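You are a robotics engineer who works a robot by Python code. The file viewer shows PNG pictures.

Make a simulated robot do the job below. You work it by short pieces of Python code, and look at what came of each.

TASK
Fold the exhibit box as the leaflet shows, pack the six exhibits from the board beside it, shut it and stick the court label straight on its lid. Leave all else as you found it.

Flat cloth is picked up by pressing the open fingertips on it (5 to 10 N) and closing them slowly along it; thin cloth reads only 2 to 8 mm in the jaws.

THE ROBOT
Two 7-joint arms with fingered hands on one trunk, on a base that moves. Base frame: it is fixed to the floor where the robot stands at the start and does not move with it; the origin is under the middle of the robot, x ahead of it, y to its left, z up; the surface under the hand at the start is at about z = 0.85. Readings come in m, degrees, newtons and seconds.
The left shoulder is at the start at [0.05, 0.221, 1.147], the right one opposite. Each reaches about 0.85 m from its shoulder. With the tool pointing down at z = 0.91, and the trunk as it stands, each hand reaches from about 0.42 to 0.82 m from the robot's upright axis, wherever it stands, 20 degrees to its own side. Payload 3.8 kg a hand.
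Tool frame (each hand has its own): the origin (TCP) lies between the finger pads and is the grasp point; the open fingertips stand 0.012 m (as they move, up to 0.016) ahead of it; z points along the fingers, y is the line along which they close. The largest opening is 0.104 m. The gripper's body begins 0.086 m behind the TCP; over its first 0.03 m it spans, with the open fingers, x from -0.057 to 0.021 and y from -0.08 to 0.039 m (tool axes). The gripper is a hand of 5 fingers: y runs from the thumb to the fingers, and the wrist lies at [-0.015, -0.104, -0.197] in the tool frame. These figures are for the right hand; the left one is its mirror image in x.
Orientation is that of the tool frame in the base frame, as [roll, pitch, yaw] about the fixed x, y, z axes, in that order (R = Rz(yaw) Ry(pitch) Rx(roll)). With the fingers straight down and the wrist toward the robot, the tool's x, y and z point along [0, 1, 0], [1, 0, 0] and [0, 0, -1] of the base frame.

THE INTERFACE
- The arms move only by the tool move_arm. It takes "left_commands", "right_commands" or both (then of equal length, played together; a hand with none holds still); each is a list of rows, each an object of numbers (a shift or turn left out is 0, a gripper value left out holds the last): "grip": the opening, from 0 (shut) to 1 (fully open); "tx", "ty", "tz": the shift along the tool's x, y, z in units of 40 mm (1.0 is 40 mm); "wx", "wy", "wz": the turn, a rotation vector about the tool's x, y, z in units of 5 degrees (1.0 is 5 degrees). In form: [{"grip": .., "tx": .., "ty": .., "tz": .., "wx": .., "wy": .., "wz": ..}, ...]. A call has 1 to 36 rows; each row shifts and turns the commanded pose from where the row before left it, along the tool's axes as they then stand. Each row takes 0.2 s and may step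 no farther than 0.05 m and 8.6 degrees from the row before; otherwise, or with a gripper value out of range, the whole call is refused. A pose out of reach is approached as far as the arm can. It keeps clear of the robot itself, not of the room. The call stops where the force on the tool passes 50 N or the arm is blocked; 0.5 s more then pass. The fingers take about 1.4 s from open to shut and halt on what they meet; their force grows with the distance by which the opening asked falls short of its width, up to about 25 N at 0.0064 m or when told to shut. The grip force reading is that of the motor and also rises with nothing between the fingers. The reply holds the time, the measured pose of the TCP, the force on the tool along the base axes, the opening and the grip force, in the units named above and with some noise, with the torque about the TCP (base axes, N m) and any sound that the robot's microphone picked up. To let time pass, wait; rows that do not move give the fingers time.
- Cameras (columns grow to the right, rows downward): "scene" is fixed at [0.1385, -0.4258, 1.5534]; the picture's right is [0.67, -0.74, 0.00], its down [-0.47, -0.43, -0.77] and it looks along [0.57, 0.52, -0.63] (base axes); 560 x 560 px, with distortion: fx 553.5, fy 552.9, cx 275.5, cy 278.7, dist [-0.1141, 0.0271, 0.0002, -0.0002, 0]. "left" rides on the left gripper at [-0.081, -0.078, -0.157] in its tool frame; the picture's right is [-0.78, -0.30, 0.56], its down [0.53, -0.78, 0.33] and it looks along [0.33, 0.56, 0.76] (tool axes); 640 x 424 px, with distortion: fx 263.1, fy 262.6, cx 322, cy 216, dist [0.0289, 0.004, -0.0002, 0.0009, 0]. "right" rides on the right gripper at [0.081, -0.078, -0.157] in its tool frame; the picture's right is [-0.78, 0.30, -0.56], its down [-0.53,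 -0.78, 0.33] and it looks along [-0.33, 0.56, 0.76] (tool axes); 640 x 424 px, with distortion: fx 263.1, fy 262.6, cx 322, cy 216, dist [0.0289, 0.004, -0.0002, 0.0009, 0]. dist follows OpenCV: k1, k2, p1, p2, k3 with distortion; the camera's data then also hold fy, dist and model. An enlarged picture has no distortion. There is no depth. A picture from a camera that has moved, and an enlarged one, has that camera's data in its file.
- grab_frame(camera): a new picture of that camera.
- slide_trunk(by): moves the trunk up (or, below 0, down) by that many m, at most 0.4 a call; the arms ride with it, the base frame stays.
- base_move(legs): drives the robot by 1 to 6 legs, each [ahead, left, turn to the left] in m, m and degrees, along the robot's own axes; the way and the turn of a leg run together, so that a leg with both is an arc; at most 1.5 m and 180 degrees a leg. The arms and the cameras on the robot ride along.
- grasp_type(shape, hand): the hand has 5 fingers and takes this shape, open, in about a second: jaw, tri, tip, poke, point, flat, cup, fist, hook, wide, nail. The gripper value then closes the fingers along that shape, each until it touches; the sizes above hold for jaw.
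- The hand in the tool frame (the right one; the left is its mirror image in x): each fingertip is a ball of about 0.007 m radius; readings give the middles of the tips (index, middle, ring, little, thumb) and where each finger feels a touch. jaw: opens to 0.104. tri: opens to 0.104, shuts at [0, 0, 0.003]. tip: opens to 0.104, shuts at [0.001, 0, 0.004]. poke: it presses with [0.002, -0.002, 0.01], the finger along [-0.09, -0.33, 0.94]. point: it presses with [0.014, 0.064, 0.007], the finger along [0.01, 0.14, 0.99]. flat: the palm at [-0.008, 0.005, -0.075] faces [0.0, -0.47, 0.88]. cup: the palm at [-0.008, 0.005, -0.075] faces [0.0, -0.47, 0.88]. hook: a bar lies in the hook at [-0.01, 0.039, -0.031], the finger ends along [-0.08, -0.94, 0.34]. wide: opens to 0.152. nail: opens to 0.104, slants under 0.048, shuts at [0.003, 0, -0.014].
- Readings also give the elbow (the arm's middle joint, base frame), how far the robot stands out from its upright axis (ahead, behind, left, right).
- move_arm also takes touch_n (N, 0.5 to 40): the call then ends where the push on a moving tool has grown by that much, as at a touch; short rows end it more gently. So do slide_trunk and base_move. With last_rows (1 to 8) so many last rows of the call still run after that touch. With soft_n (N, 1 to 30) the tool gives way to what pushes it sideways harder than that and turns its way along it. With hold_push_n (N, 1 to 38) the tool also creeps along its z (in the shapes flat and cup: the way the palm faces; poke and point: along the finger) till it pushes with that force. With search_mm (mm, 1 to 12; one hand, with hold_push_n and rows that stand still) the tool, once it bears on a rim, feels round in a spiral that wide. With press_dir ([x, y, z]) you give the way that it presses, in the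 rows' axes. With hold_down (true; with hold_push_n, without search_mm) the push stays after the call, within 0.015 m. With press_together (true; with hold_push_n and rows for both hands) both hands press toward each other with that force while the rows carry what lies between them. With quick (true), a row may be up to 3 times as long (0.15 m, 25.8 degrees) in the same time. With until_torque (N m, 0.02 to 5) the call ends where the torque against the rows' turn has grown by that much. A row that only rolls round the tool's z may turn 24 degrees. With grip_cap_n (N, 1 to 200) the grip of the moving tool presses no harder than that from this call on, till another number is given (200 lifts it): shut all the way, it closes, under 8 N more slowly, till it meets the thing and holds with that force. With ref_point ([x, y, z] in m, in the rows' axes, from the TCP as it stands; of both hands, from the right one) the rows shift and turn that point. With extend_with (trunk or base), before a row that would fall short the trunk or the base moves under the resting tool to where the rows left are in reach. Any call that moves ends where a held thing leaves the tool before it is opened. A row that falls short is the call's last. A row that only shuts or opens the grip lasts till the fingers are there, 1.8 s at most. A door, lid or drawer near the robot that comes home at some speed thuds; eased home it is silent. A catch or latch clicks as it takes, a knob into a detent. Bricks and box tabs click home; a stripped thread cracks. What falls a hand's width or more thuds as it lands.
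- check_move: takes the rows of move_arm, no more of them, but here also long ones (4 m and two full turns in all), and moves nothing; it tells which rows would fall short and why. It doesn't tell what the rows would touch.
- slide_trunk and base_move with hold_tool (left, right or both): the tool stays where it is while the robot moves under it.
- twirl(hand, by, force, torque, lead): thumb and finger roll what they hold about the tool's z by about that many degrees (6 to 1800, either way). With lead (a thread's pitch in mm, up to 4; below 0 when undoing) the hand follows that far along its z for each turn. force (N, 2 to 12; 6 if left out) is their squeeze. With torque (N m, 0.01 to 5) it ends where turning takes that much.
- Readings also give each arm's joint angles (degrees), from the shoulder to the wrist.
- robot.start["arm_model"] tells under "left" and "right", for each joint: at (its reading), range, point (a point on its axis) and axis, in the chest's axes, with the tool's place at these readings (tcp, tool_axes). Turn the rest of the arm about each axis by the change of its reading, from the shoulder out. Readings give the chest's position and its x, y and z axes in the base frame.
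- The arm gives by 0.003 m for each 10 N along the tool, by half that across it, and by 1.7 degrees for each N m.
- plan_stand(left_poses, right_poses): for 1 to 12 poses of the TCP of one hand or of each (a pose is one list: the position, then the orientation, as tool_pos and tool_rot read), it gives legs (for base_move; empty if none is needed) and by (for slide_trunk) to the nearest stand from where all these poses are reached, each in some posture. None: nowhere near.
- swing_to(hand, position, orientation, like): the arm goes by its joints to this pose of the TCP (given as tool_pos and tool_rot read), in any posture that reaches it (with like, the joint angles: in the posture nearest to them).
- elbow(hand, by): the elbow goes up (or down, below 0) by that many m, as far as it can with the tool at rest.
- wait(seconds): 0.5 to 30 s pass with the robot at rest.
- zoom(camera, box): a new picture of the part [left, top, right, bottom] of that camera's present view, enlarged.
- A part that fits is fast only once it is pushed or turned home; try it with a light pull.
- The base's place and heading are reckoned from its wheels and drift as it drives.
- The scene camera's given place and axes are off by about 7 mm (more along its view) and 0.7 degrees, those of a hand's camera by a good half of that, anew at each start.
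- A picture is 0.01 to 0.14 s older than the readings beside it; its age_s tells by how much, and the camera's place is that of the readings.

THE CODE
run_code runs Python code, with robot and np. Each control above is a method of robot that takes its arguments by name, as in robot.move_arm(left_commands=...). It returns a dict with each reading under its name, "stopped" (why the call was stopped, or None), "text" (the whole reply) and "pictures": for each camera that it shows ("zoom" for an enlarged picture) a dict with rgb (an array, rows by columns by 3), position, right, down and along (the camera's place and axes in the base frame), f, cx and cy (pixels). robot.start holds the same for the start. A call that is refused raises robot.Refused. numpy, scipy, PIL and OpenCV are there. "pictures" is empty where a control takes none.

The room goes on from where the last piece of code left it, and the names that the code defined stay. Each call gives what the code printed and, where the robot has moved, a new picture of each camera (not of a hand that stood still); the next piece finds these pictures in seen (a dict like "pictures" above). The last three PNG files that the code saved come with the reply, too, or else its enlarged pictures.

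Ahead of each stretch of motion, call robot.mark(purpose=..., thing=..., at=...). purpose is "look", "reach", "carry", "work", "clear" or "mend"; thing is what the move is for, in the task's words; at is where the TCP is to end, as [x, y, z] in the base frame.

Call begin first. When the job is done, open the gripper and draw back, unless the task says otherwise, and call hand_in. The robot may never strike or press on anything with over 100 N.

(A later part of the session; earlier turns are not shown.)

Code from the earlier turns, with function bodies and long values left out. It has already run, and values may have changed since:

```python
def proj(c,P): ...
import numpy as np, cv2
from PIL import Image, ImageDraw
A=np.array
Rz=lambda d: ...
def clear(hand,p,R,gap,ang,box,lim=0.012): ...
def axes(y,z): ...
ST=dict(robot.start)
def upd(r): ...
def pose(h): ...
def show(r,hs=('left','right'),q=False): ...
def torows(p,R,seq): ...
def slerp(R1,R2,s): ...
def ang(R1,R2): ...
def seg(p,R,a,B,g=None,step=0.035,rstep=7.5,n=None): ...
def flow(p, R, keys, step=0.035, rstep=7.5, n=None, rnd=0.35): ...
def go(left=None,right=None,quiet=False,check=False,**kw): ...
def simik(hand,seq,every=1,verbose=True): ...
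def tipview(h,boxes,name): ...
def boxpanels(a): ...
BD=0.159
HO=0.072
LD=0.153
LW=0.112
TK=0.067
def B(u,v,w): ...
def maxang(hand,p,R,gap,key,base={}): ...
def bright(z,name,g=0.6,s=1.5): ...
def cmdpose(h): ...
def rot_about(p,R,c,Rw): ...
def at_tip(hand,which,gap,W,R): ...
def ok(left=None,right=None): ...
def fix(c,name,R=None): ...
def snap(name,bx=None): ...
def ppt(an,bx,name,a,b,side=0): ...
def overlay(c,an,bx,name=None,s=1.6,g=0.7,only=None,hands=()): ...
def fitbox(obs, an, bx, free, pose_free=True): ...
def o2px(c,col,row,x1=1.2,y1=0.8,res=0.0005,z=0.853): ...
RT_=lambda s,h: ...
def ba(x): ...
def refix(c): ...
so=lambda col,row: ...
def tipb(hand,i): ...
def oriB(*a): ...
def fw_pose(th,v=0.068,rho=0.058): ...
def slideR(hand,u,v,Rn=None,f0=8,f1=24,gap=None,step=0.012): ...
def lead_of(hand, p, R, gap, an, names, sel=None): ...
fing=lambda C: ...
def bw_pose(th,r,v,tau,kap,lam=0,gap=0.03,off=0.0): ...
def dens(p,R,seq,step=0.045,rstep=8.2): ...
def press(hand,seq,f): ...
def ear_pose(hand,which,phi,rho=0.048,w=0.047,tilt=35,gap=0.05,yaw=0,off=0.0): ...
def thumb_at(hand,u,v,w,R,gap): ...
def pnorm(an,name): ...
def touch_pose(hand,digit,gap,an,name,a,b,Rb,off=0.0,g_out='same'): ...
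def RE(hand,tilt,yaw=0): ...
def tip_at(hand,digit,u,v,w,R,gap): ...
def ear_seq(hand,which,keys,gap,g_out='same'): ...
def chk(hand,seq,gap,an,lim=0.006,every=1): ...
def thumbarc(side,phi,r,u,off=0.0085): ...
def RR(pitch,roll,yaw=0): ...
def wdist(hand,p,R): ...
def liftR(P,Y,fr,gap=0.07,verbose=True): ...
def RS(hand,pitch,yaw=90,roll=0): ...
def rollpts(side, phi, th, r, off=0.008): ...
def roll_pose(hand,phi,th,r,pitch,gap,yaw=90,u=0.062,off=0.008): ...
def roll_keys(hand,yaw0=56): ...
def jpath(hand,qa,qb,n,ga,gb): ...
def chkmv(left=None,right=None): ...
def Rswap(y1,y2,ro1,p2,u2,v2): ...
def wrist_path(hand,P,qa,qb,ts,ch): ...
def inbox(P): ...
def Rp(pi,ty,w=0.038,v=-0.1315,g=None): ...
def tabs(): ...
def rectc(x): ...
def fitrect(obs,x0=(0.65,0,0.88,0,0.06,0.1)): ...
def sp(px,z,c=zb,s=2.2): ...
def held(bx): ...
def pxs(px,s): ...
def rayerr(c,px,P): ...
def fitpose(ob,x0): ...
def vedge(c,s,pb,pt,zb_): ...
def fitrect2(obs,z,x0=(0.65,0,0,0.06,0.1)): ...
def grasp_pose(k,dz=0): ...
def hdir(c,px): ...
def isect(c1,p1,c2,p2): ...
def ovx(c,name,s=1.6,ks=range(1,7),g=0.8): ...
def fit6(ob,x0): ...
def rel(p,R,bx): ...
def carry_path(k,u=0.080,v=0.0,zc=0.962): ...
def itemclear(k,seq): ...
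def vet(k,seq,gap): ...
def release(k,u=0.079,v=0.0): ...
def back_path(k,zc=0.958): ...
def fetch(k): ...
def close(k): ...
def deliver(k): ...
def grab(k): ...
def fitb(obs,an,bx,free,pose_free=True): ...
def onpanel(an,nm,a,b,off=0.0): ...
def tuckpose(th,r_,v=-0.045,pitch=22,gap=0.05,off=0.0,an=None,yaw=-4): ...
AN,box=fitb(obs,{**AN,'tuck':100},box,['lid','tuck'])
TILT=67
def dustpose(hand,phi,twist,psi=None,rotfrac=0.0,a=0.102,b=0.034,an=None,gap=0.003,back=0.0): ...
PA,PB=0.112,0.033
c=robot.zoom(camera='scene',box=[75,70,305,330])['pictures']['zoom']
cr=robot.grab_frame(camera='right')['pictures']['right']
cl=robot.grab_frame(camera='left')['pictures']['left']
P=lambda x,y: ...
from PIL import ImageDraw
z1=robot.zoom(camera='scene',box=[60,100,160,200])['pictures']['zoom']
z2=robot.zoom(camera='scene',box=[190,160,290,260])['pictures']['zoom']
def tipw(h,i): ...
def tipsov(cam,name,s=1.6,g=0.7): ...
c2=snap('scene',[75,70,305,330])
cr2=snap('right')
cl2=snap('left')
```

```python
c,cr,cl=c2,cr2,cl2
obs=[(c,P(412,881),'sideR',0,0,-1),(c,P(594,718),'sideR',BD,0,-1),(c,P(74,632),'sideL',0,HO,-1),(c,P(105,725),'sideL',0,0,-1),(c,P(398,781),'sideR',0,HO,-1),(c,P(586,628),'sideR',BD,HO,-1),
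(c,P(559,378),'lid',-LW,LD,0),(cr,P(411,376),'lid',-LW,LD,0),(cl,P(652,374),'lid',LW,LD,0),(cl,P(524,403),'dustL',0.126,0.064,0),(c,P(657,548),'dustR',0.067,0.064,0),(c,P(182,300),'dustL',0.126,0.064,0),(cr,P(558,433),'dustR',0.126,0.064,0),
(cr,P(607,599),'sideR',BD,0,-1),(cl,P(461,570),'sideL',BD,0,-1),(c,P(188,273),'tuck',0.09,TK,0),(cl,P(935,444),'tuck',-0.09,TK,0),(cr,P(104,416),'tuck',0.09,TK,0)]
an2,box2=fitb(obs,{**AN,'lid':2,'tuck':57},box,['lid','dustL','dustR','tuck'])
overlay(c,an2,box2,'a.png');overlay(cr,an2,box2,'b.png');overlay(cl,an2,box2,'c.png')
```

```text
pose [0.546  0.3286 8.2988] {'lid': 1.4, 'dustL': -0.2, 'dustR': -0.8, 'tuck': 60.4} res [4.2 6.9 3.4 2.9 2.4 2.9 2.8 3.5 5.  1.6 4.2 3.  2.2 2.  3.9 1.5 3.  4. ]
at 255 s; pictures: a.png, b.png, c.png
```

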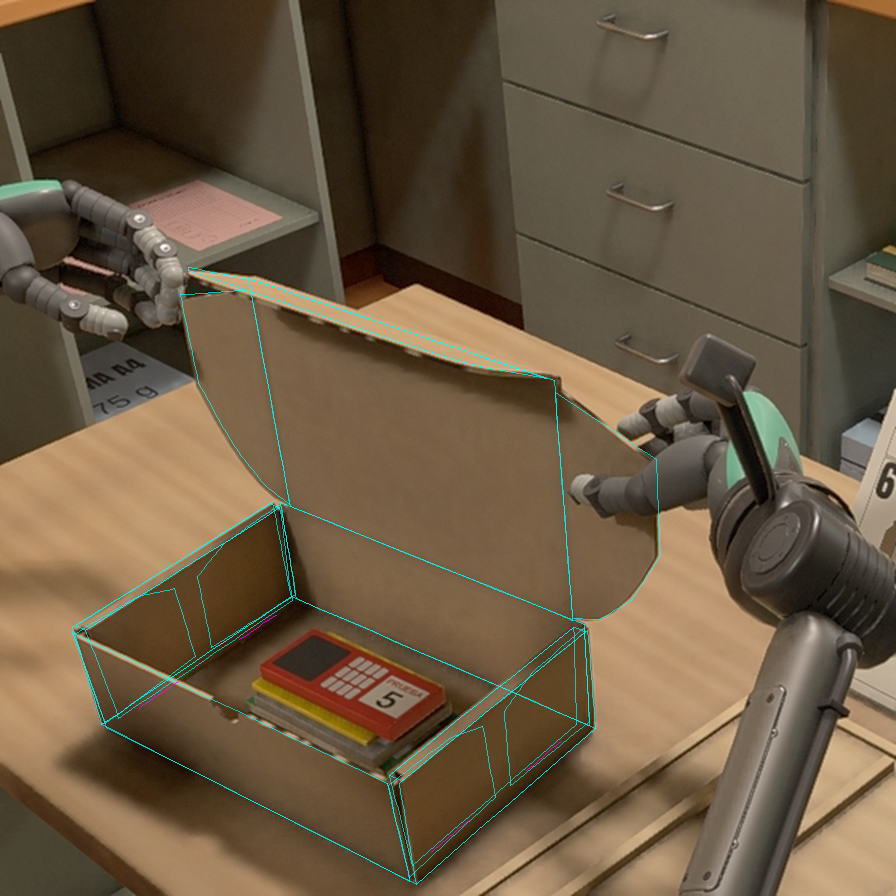

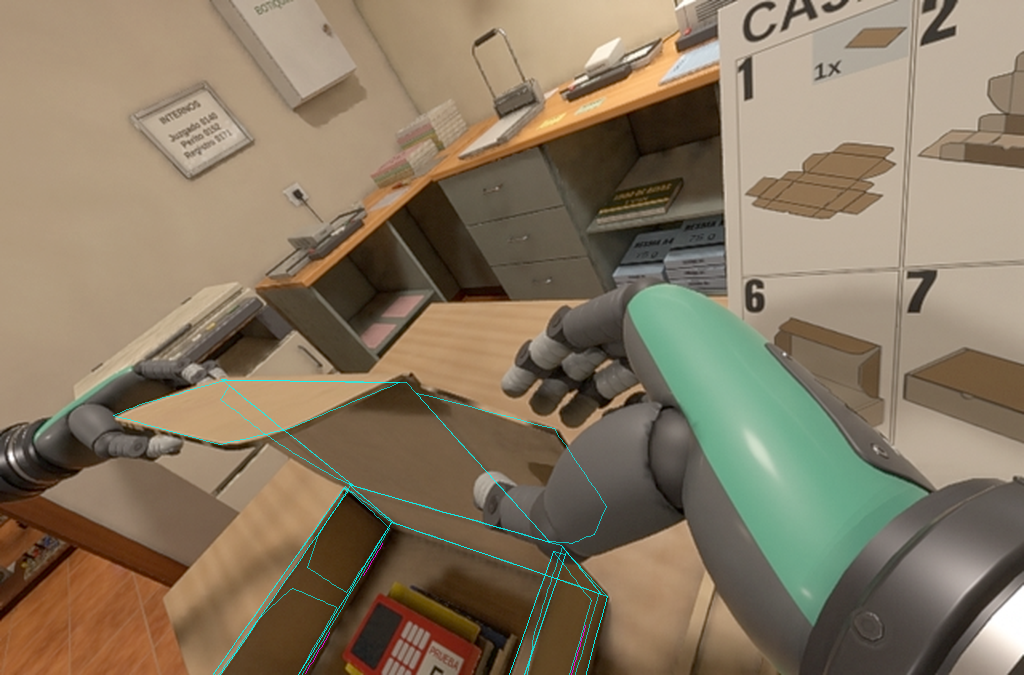

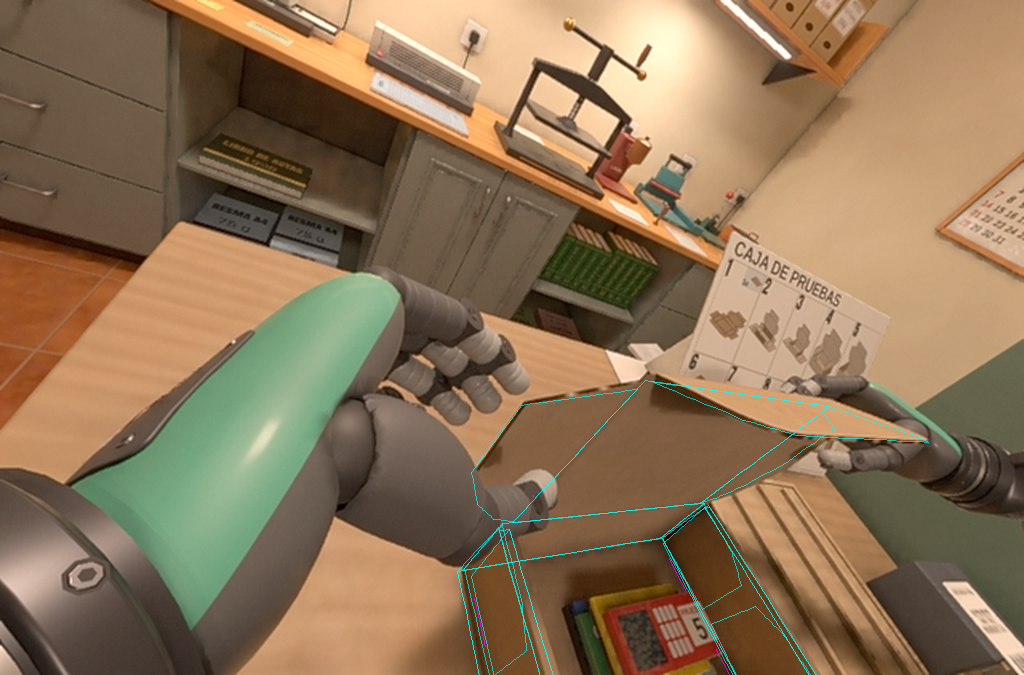

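```python
box=(A([0.545,0.3272,0.85]),Rz(8.4));AN={**AN,'lid':1.0,'tuck':60,'dustL':0,'dustR':0}
print(PA,PB,TILT)
steps=[(10,14,None),(22,27,None),(35,39,None),(48,49,None),(61,57,None),(74,64,None),(85,68,None),(93,70,None),(93,70,12),(93,70,24),(93,70,36),(93,70,47)]
for h in('left','right'):
    w0,_=dustpose(h,0,0,a=PA,b=PB,gap=0.036)
    print(h,'now',np.round(inbox(pose(h)[0]),4),'pinch',np.round(inbox(w0[0]),4),'clear',clear(h,*w0,AN,box))
    for ph,tw,ps in steps:
        w,an=dustpose(h,ph,tw,ps,0.5,a=PA,b=PB)
        print(ph,tw,ps,np.round(inbox(w[0]),3),round(wdist(h,w[0],w[1]),3),clear(h,*w,an,box,0.008))
```

```text
0.112 0.033 67
left now [0.1445 0.1902 0.2029] pinch [0.1635 0.1478 0.1871] clear {}
10 14 None [0.157 0.147 0.187] 0.42 {'dustL': (-2, (43, 9, -12))}
22 27 None [0.15  0.145 0.187] 0.374 {'dustL': (-2, (43, 9, -12))}
35 39 None [0.143 0.141 0.187] 0.341 {'dustL': (-2, (43, 9, -12))}
48 49 None [0.137 0.136 0.188] 0.324 {'dustL': (0, (43, 9, -12))}
61 57 None [0.132 0.13  0.188] 0.319 {'dustL': (0, (-6, 9, 4))}
74 64 None [0.129 0.122 0.188] 0.323 {'dustL': (0, (-6, 9, 4))}
85 68 None [0.128 0.116 0.188] 0.329 {'dustL': (-2, (0, -18, -26))}
93 70 None [0.128 0.111 0.188] 0.334 {'dustL': (-5, (0, -18, -26))}
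93 70 12 [0.107 0.111 0.179] 0.316 {'dustL': (-5, (0, -18, -26))}
93 70 24 [0.086 0.111 0.166] 0.306 {'dustL': (-4, (0, -18, -26))}
93 70 36 [0.069 0.111 0.149] 0.309 {'dustL': (-4, (0, -16, -20))}
93 70 47 [0.056 0.111 0.13 ] 0.322 {'dustL': (-4, (0, -16, -20)), 'spineL': (7, (43, 9, -12))}
right now [ 0.1669 -0.147   0.1881] pinch [ 0.1635 -0.1478  0.1871] clear {}
10 14 None [ 0.157 -0.147  0.187] 0.473 {'dustR': (-2, (-43, 9, -12))}
22 27 None [ 0.15  -0.145  0.187] 0.431 {'dustR': (-2, (-43, 9, -12))}
35 39 None [ 0.143 -0.141  0.187] 0.403 {'dustR': (-2, (-43, 9, -12))}
48 49 None [ 0.137 -0.136  0.188] 0.391 {'dustR': (0, (-43, 9, -12))}
61 57 None [ 0.132 -0.13   0.188] 0.389 {'dustR': (0, (6, 9, 4))}
74 64 None [ 0.129 -0.122  0.188] 0.396 {'dustR': (0, (6, 9, 4))}
85 68 None [ 0.128 -0.116  0.188] 0.404 {'dustR': (-2, (0, -18, -26))}
93 70 None [ 0.128 -0.111  0.188] 0.409 {'dustR': (-5, (0, -18, -26))}
93 70 12 [ 0.107 -0.111  0.179] 0.39 {'dustR': (-5, (0, -18, -26))}
93 70 24 [ 0.086 -0.111  0.166] 0.378 {'dustR': (-4, (0, -18, -26))}
93 70 36 [ 0.069 -0.111  0.149] 0.377 {'dustR': (-4, (0, -16, -20))}
93 70 47 [ 0.056 -0.111  0.13 ] 0.386 {'dustR': (-4, (0, -16, -20)), 'spineR': (7, (-43, 9, -12))}
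at 255 s; pictures: none, as the robot has not moved
```

```python
wl,_=dustpose('left',0,0,a=PA,b=PB,gap=0.036);wr,_=dustpose('right',0,0,a=PA,b=PB,gap=0.036)
via,_=dustpose('left',0,0,a=PA,b=PB,gap=0.036,back=0.038)
pl,Rl=cmdpose('left');pr,Rr=cmdpose('right')
SLa=[((pl+via[0])/2,slerp(Rl,via[1],0.5),None),(via[0],via[1],None),((via[0]+wl[0])/2,wl[1],None),(wl[0],wl[1],None)]
SRa=[(pr+(wr[0]-pr)*k/4,slerp(Rr,wr[1],k/4),None) for k in (1,2,3,4)]
for w in SLa: print(clear('left',w[0],w[1],0.036,AN,box))
print(chkmv(SLa,SRa))
steps=[(10,14,None),(22,27,None),(35,39,None),(48,49,None),(61,58,None),(74,66,None),(85,72,None),(93,75,None),(93,75,12),(93,75,24),(93,75,36),(93,75,47)]
SL=[dustpose('left',ph,tw,ps,0.5,a=PA,b=PB)[0] for ph,tw,ps in steps];SR=[dustpose('right',ph,tw,ps,0.5,a=PA,b=PB)[0] for ph,tw,ps in steps]
print(chkmv(SLa+SL,SRa+SR))
```

```text
{'dustL': (10, (-6, 25, 4))}
{}
{}
{}
every row is in reach
every row is in reach
at 255 s; pictures: scene
```

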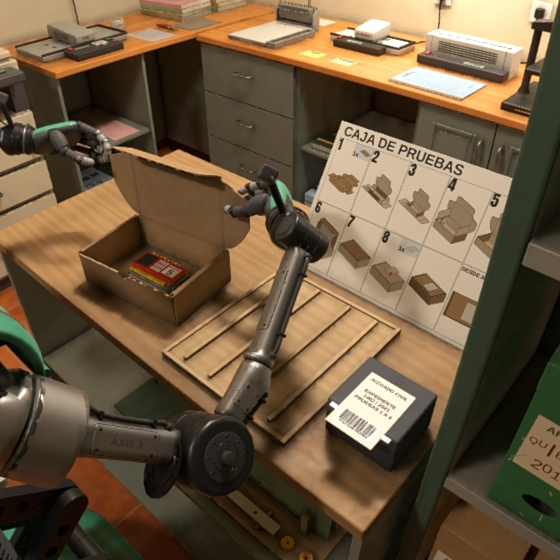

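```python
robot.mark(purpose='reach',thing='dust flaps of the exhibit box',at=wl[0].tolist())
r=go(left=SLa+[(wl[0],wl[1],0.003)],right=SRa+[(wr[0],wr[1],0.003)],grip_cap_n=14)
for h in('left','right'): print(h,[np.round(tipb(h,i),4) for i in (0,1,2,4)])
c=snap('scene',[75,70,305,330]);cr=snap('right');cl=snap('left')
overlay(c,AN,box,'a.png');overlay(cr,AN,box,'b.png');overlay(cl,AN,box,'c.png')
```

```text
t 258.1 stopped: None [('left_touch', [[-0.0058, -0.0001, 0.0046], [0.0112, 0.0003, 0.0038], [0.0279, -0.0004, 0.0019], None, [-0.0003, -0.0024, 0.0021]]), ('right_touch', [[0.0062, 0.0006, 0.0032], [-0.011, 0.0007, 0.0043], [-0.0281, -0.0002, 0.001], None, [0.0002, -0.0017, 0.0026]])]
  left [0.6854, 0.4953, 1.0365] [-176.5, 67.0, 101.7] F [0.3, -0.5, -1.1] T [0.02, -0.04, -0.01] gap 0.0039 gf 4.7 
  right [0.7301, 0.2048, 1.0381] [-177.8, -66.8, 96.5] F [-0.8, 0.2, 1.4] T [0.0, -0.02, 0.02] gap 0.0031 gf 5.2 
  >> ["left joints allow a turn about the tool's z of: [110.0, -140.0]", "right joints allow a turn about the tool's z of: [110.0, -90.0]", 'stops so far: 1, the hardest at 53 N']
    left off aim [ 0.2 -2.  -0.6] 0.4
    right off aim [ 1.8 -0.1  1. ] 0.3
left [array([0.1686, 0.1393, 0.1911]), array([0.1702, 0.1473, 0.1756]), array([0.1682, 0.1554, 0.1599]), array([0.1545, 0.1441, 0.1857])]
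right [array([ 0.171 , -0.1426,  0.1921]), array([ 0.1712, -0.1497,  0.1769]), array([ 0.1694, -0.1582,  0.1617]), array([ 0.1572, -0.1459,  0.1877])]
at 258 s; pictures: scene, right, left, a.png, b.png, c.png
```

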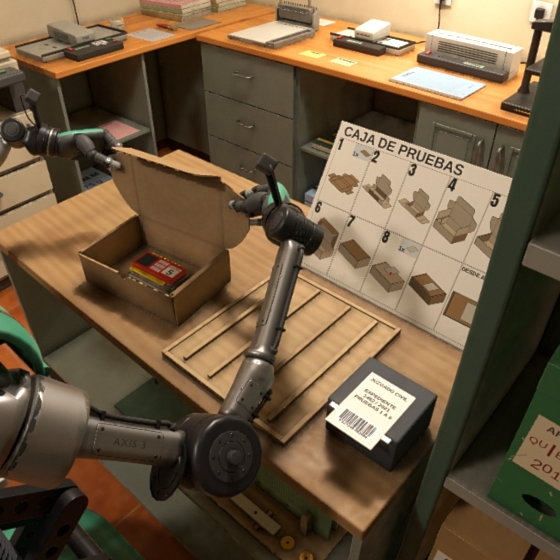

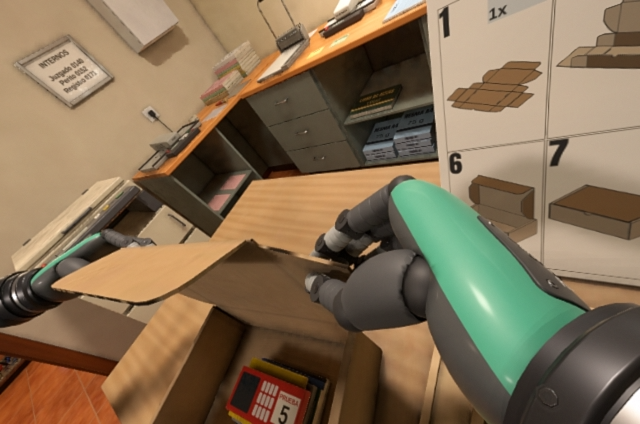

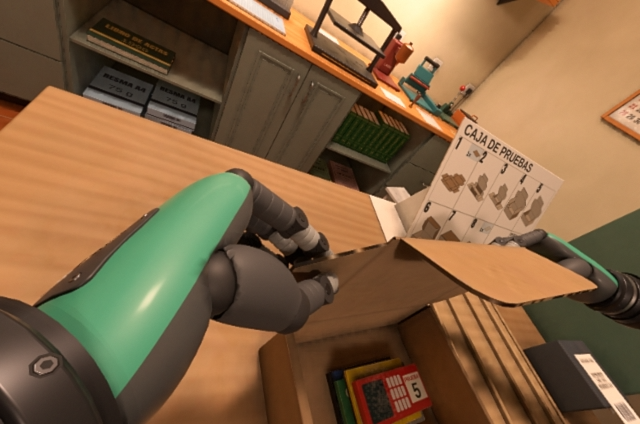

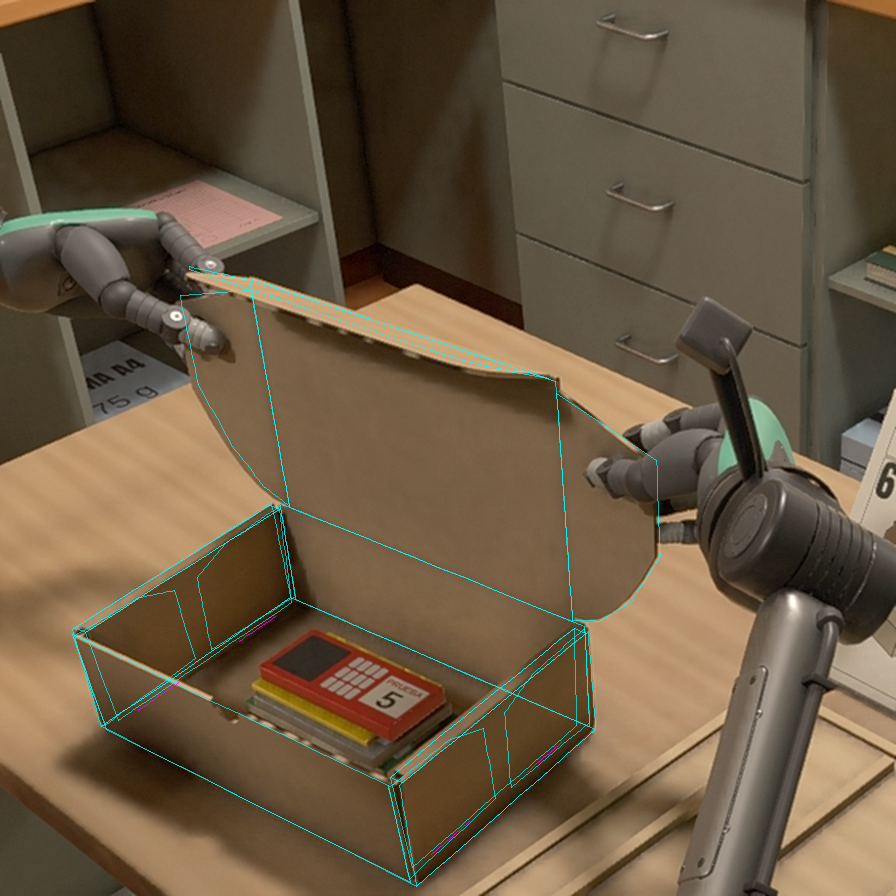

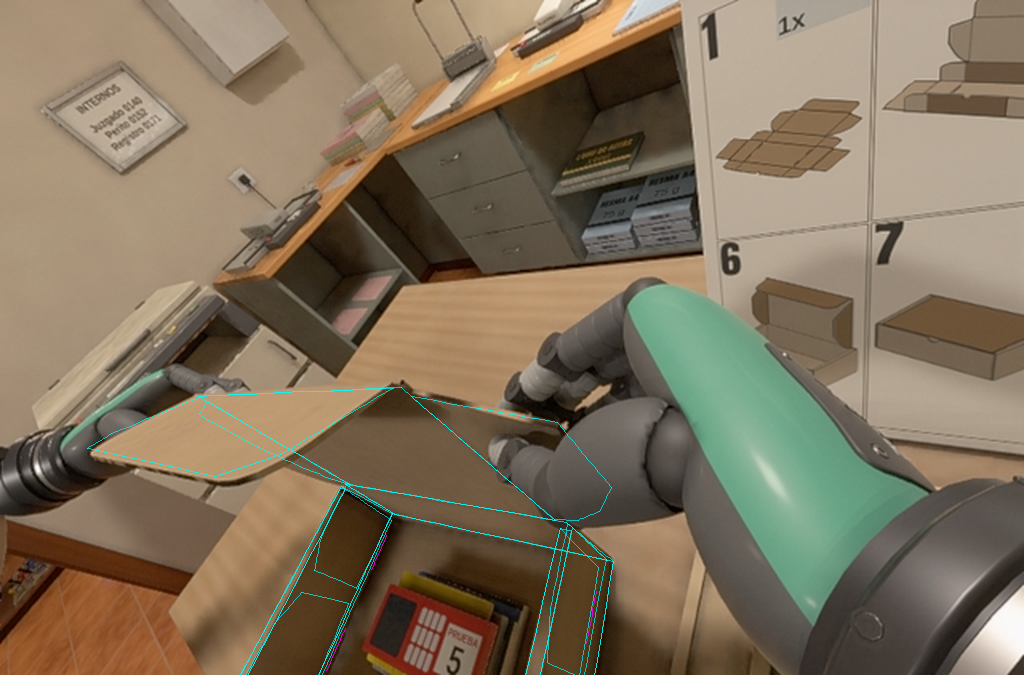

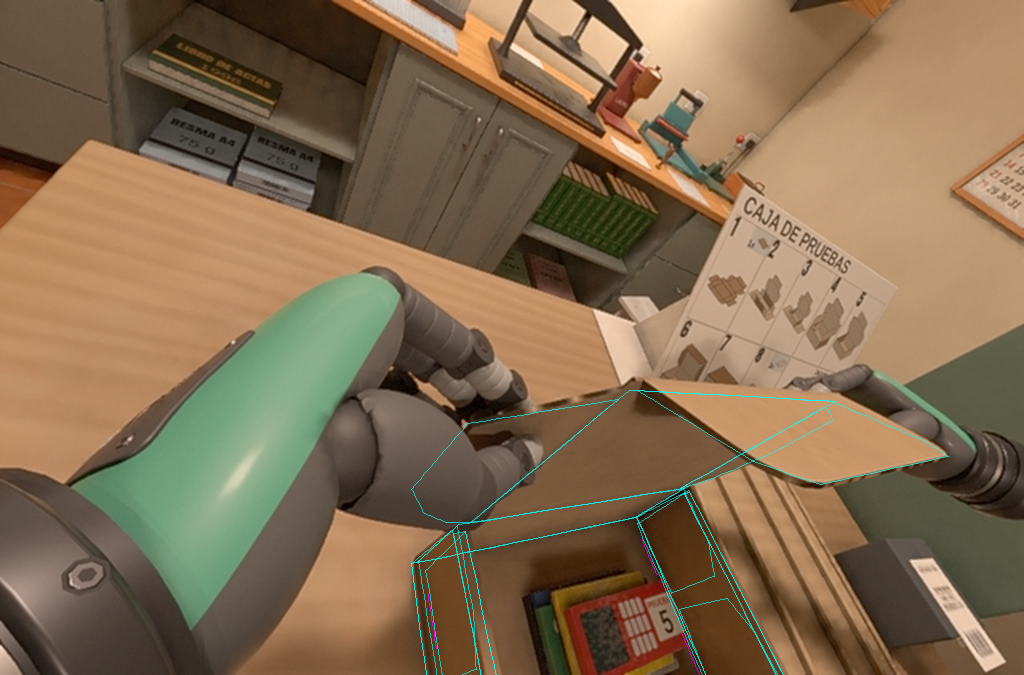

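```python
box=(B(0.0005,-0.0015,0),Rz(8.4))
bL,bR=0.0325,0.0315
steps=[(0,0,None),(8,10,None),(18,22,None),(29,33,None),(40,43,None),(51,52,None),(62,60,None),(73,67,None),(83,72,None),(90,75,None)]
SL=[dustpose('left',ph,tw,ps,0.5,a=PA,b=bL,gap=0.0)[0] for ph,tw,ps in steps];SR=[dustpose('right',ph,tw,ps,0.5,a=PA+0.001,b=bR,gap=0.0)[0] for ph,tw,ps in steps]
print(np.round(inbox(SL[0][0])-inbox(cmdpose('left')[0]),4),np.round(inbox(SR[0][0])-inbox(cmdpose('right')[0]),4))
print(chkmv(SL,SR))
robot.mark(purpose='work',thing='dust flaps of the exhibit box',at=SL[-1][0].tolist())
r=go(left=SL,right=SR,grip_cap_n=12)
for h in('left','right'): print(h,[np.round(tipb(h,i),4) for i in (0,1,2,4)])
AN={**AN,'dustL':90,'dustR':90}
c=snap('scene',[75,70,305,330]);cr=snap('right');cl=snap('left')
overlay(c,AN,box,'a.png');overlay(cr,AN,box,'b.png');overlay(cl,AN,box,'c.png')
```

```text
[ 0.0006 -0.      0.0006] [-0.0012  0.0004  0.    ]
every row is in reach
Traceback (most recent call last):
  File "code168", line 9, in <module>
    r=go(left=SL,right=SR,grip_cap_n=12)
Refused: row 2 steps farther than a row can; nothing moved
at 258 s; pictures: scene
```

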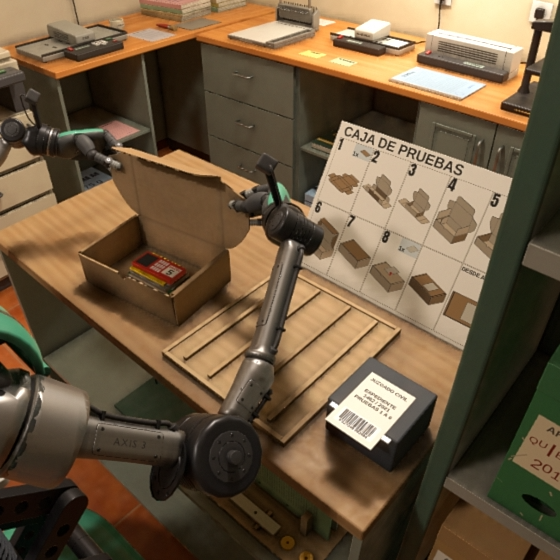

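```python
ph=np.r_[0,np.linspace(5,90,13)];tw=np.interp(ph,[0,5,18,29,40,51,62,73,83,90],[0,6,21,32,42,52,60,67,72,75])
print(np.diff(tw))
SL=[dustpose('left',a_,t_,None,0.5,a=PA,b=bL,gap=0.0)[0] for a_,t_ in zip(ph,tw)];SR=[dustpose('right',a_,t_,None,0.5,a=PA+0.001,b=bR,gap=0.0)[0] for a_,t_ in zip(ph,tw)]
robot.mark(purpose='work',thing='dust flaps of the exhibit box',at=SL[-1][0].tolist())
r=go(left=SL,right=SR,grip_cap_n=12)
for h in('left','right'): print(h,[np.round(tipb(h,i),4) for i in (0,1,2,4)])
AN={**AN,'dustL':90,'dustR':90}
c=snap('scene',[75,70,305,330]);cr=snap('right');cl=snap('left')
overlay(c,AN,box,'a.png');overlay(cr,AN,box,'b.png');overlay(cl,AN,box,'c.png')
```

```text
[6.     8.1731 7.9936 7.0833 6.6894 6.4394 6.4394 5.7879 5.1515 4.5379 4.1212 3.5417 3.0417]
t 261.4 stopped: None [('left_touch', [[-0.0063, 0.0025, 0.006], [0.0114, 0.0005, 0.0048], [0.0277, -0.0026, 0.0007], None, [0.0, -0.0028, 0.0013]]), ('right_touch', [[0.0057, 0.0017, 0.0049], [-0.0107, 0.0005, 0.0046], [-0.0274, -0.0006, 0.0011], None, [0.0001, -0.0016, 0.0008]])]
  left [0.6565, 0.4577, 1.0387] [-179.6, 66.7, 174.3] F [-0.9, 4.6, 0.4] T [0.06, 0.01, 0.08] gap 0.0007 gf 11.3 
  right [0.6892, 0.2319, 1.04] [-179.1, -66.3, 22.2] F [0.9, -3.5, 0.7] T [-0.05, -0.03, -0.04] gap 0.0014 gf 11.8 
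  >> ["left joints allow a turn about the tool's z of: [150.0, -60.0]", "right joints allow a turn about the tool's z of: [60.0, -360.0]", 'stops so far: 1, the hardest at 53 N']
    left off aim [0.3 1.7 1. ] 0.9
    right off aim [-1.  -1.3  1.3] 0.5
left [array([0.1368, 0.1188, 0.1914]), array([0.1295, 0.1195, 0.1771]), array([0.1195, 0.1218, 0.1637]), array([0.1281, 0.1058, 0.1886])]
right [array([ 0.136 , -0.1192,  0.1931]), array([ 0.1281, -0.1201,  0.1789]), array([ 0.1181, -0.1202,  0.1645]), array([ 0.1291, -0.1063,  0.1898])]
at 261 s; pictures: scene, right, left, a.png, b.png, c.png
```

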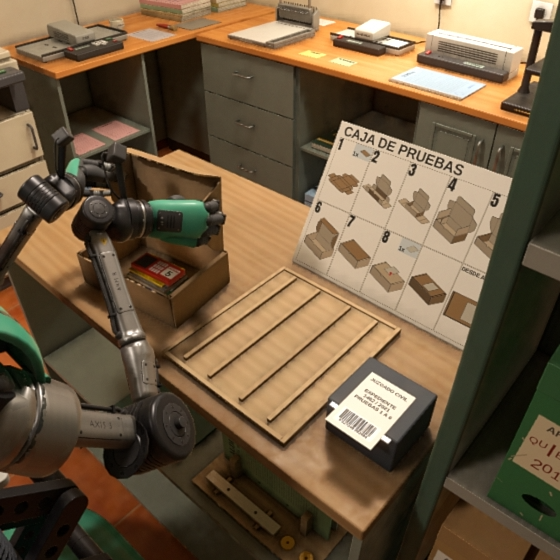

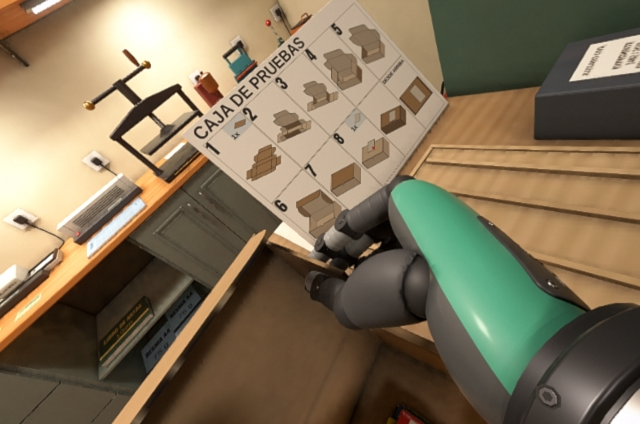

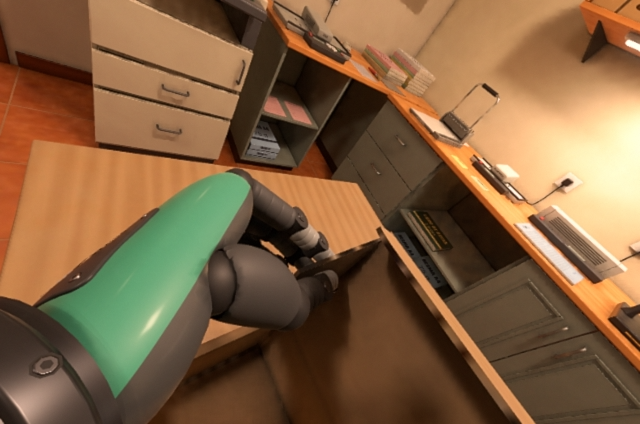

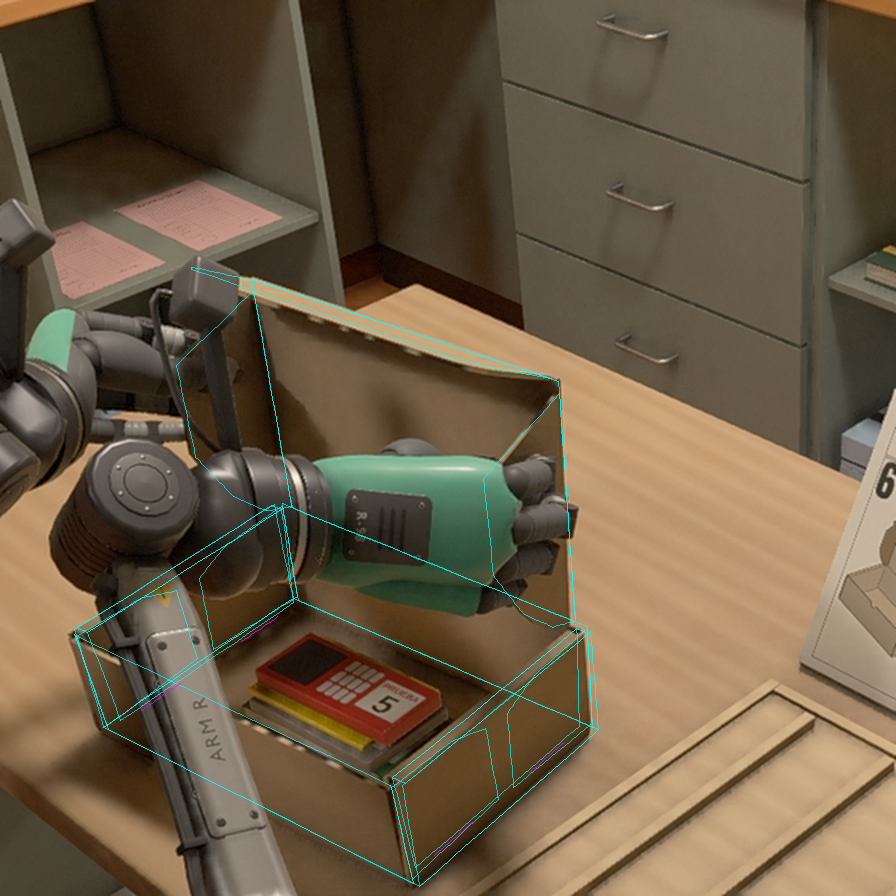

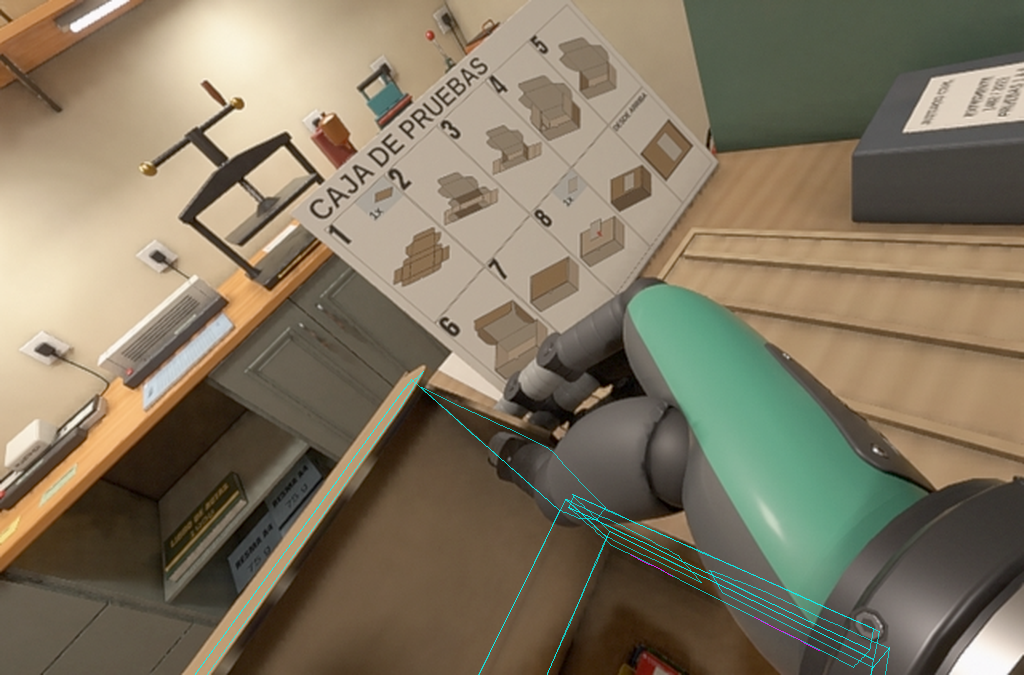

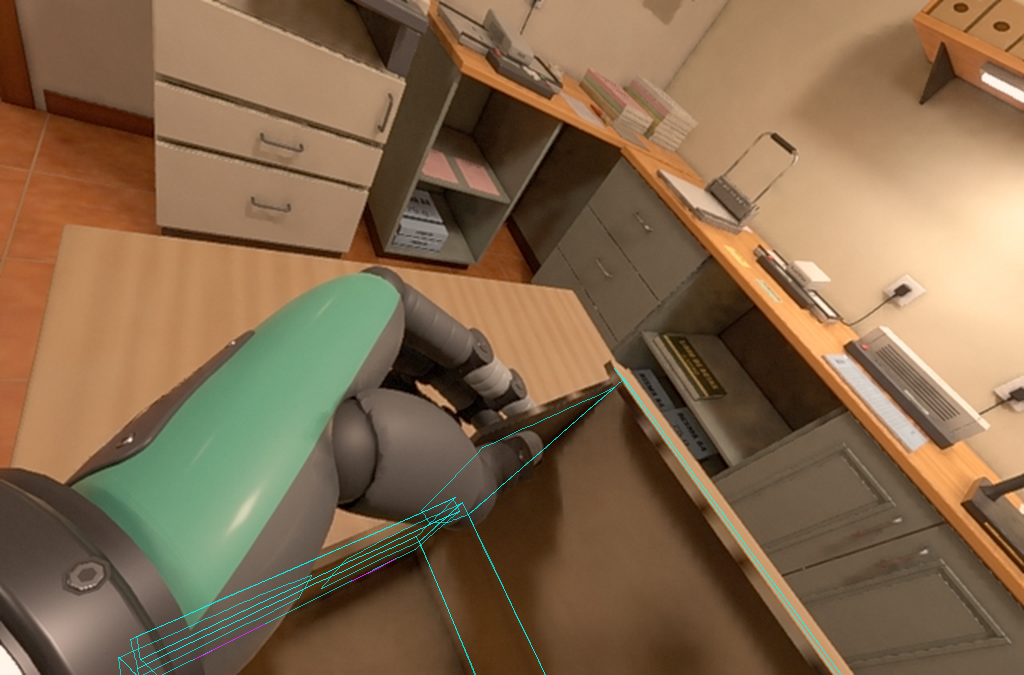

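```python
zr=snap('right',[230,210,390,370]);zl=snap('left',[255,210,415,370]);zt=snap('right',[370,45,455,130])
overlay(zr,AN,box,'a.png',1.5,0.55);overlay(zl,AN,box,'b.png',1.5,0.55);bright(zt,'c.png',0.7,2)
print(zt['rgb'].shape)
```

```text
(422, 640, 3)
at 261 s; pictures: a.png, b.png, c.png
```

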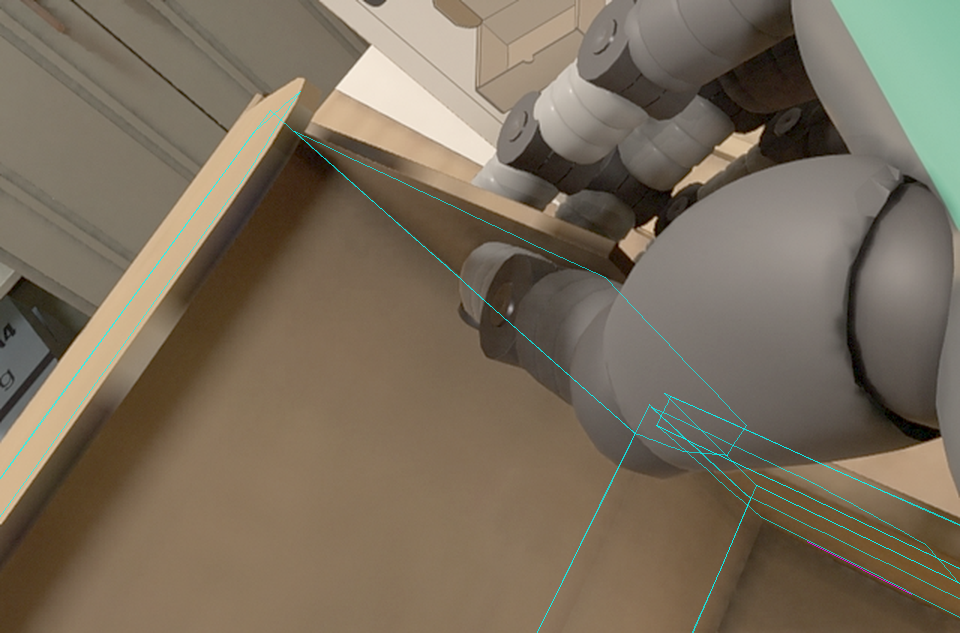

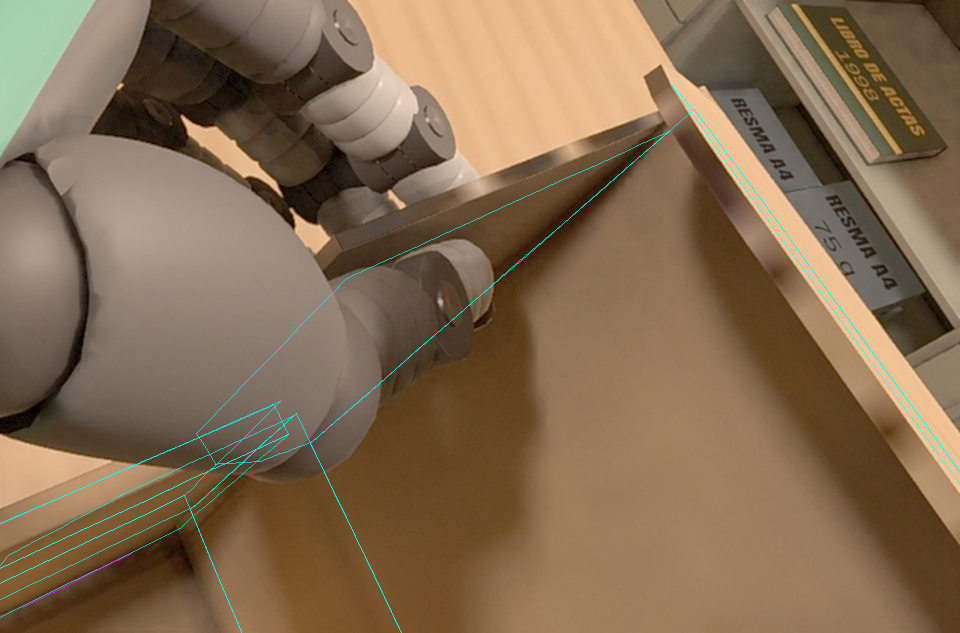

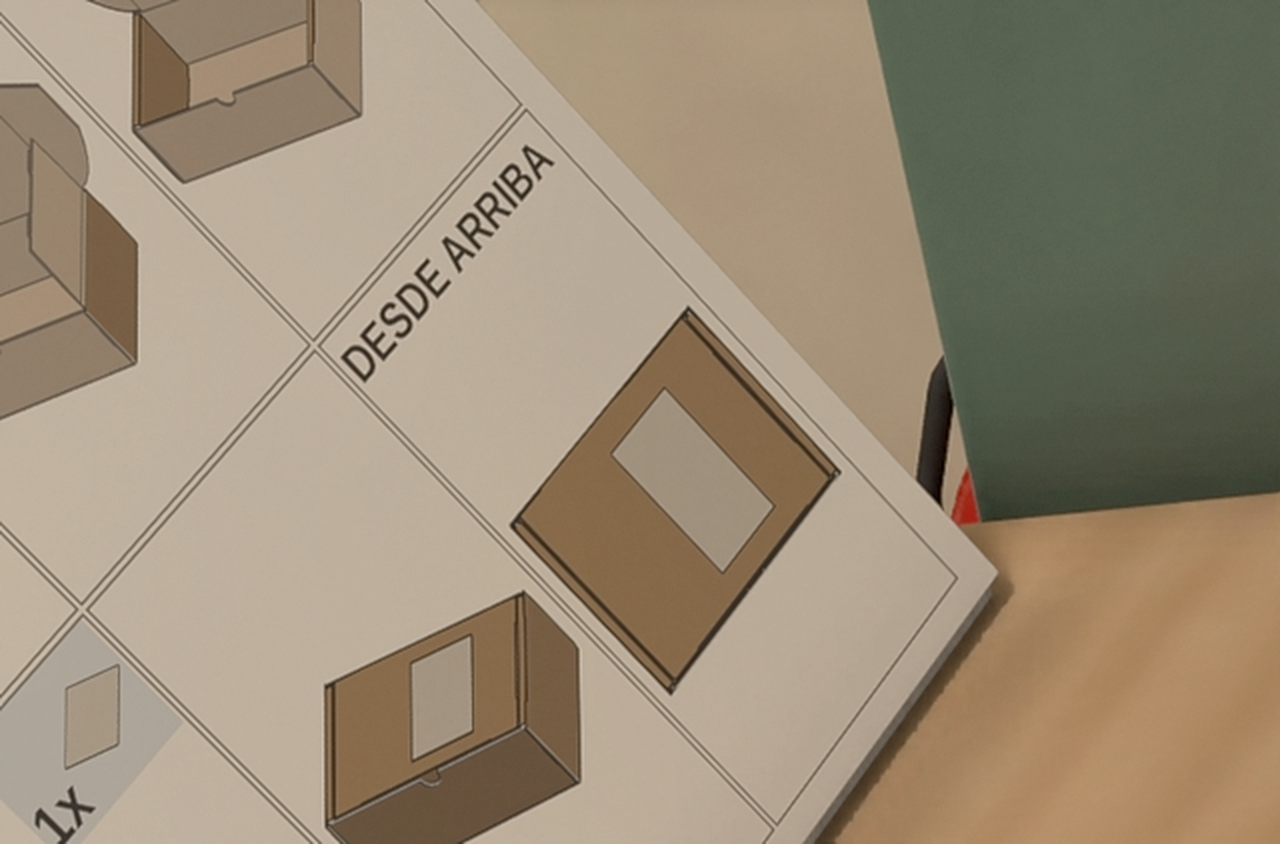

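```python
box=(B(-0.0015,0.0005,0),Rz(8.4));AN={**AN,'lid':0.3}
seq=[(94,76,2),(96,77,8),(96,77,16),(96,77,24),(95.5,77,32),(95,77,40),(94.5,77,47)]
SL=[dustpose('left',a_,t_,p_,0.5,a=PA,b=bL,gap=0.0)[0] for a_,t_,p_ in seq];SR=[dustpose('right',a_,t_,p_,0.5,a=PA+0.001,b=bR,gap=0.0)[0] for a_,t_,p_ in seq]
print(np.round(inbox(SL[0][0])-inbox(cmdpose('left')[0]),4),np.round(inbox(SR[0][0])-inbox(cmdpose('right')[0]),4))
print(chkmv(SL,SR))
robot.mark(purpose='work',thing='lid of the exhibit box',at=SL[-1][0].tolist())
r=go(left=SL,right=SR,touch_n=10)
for h in('left','right'): print(h,[np.round(tipb(h,i),4) for i in (0,1,2,3,4)])
AN47={**AN,'dustL':92,'dustR':92,'lid':47}
c=snap('scene',[75,100,275,330]);cr=snap('right');cl=snap('left')
overlay(c,AN47,box,'a.png');overlay(cr,AN47,box,'b.png');overlay(cl,AN47,box,'c.png')
```

```text
[-0.0042 -0.0025 -0.0013] [-0.0024  0.0032 -0.0016]
every row is in reach
t 265.9 stopped: None [('left_touch', [[-0.0072, 0.0025, 0.0053], [0.01, -0.0005, 0.0044], [0.0263, -0.0037, 0.0016], None, [0.0, -0.0039, 0.0012]]), ('right_touch', [[0.0057, 0.0037, 0.005], [-0.0102, 0.0008, 0.0047], [-0.0269, -0.0022, 0.0026], None, [0.0006, -0.0017, 0.0015]]), ('heard', 'click, click')]
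  left [0.5798, 0.445, 0.9841] [107.9, 85.2, 104.2] F [-2.6, 4.2, 3.8] T [-0.03, -0.14, 0.08] gap 0.0013 gf 11.8 
  right [0.6121, 0.2237, 0.9852] [105.6, -85.4, 94.8] F [-1.2, -4.2, 4.1] T [0.02, -0.12, -0.08] gap 0.0012 gf 12.0 
  >> ["left joints allow a turn about the tool's z of: [210.0, -50.0]", "right joints allow a turn about the tool's z of: [80.0, -170.0]", 'heard: click, click', 'stops so far: 1, the hardest at 53 N']
    left off aim [-4.2  1.8  3.8] 0.4
    right off aim [-4.  -1.6  3.4] 0.7
left [array([0.058 , 0.1176, 0.1409]), array([0.0574, 0.1176, 0.1236]), array([0.053 , 0.117 , 0.1075]), array([0.0411, 0.122 , 0.0929]), array([0.0529, 0.1035, 0.1349])]
right [array([ 0.0567, -0.1168,  0.1402]), array([ 0.0574, -0.1165,  0.1243]), array([ 0.0527, -0.1172,  0.1077]), array([ 0.0412, -0.1207,  0.0937]), array([ 0.0521, -0.1047,  0.1346])]
at 266 s; pictures: scene, right, left, a.png, b.png, c.png
```

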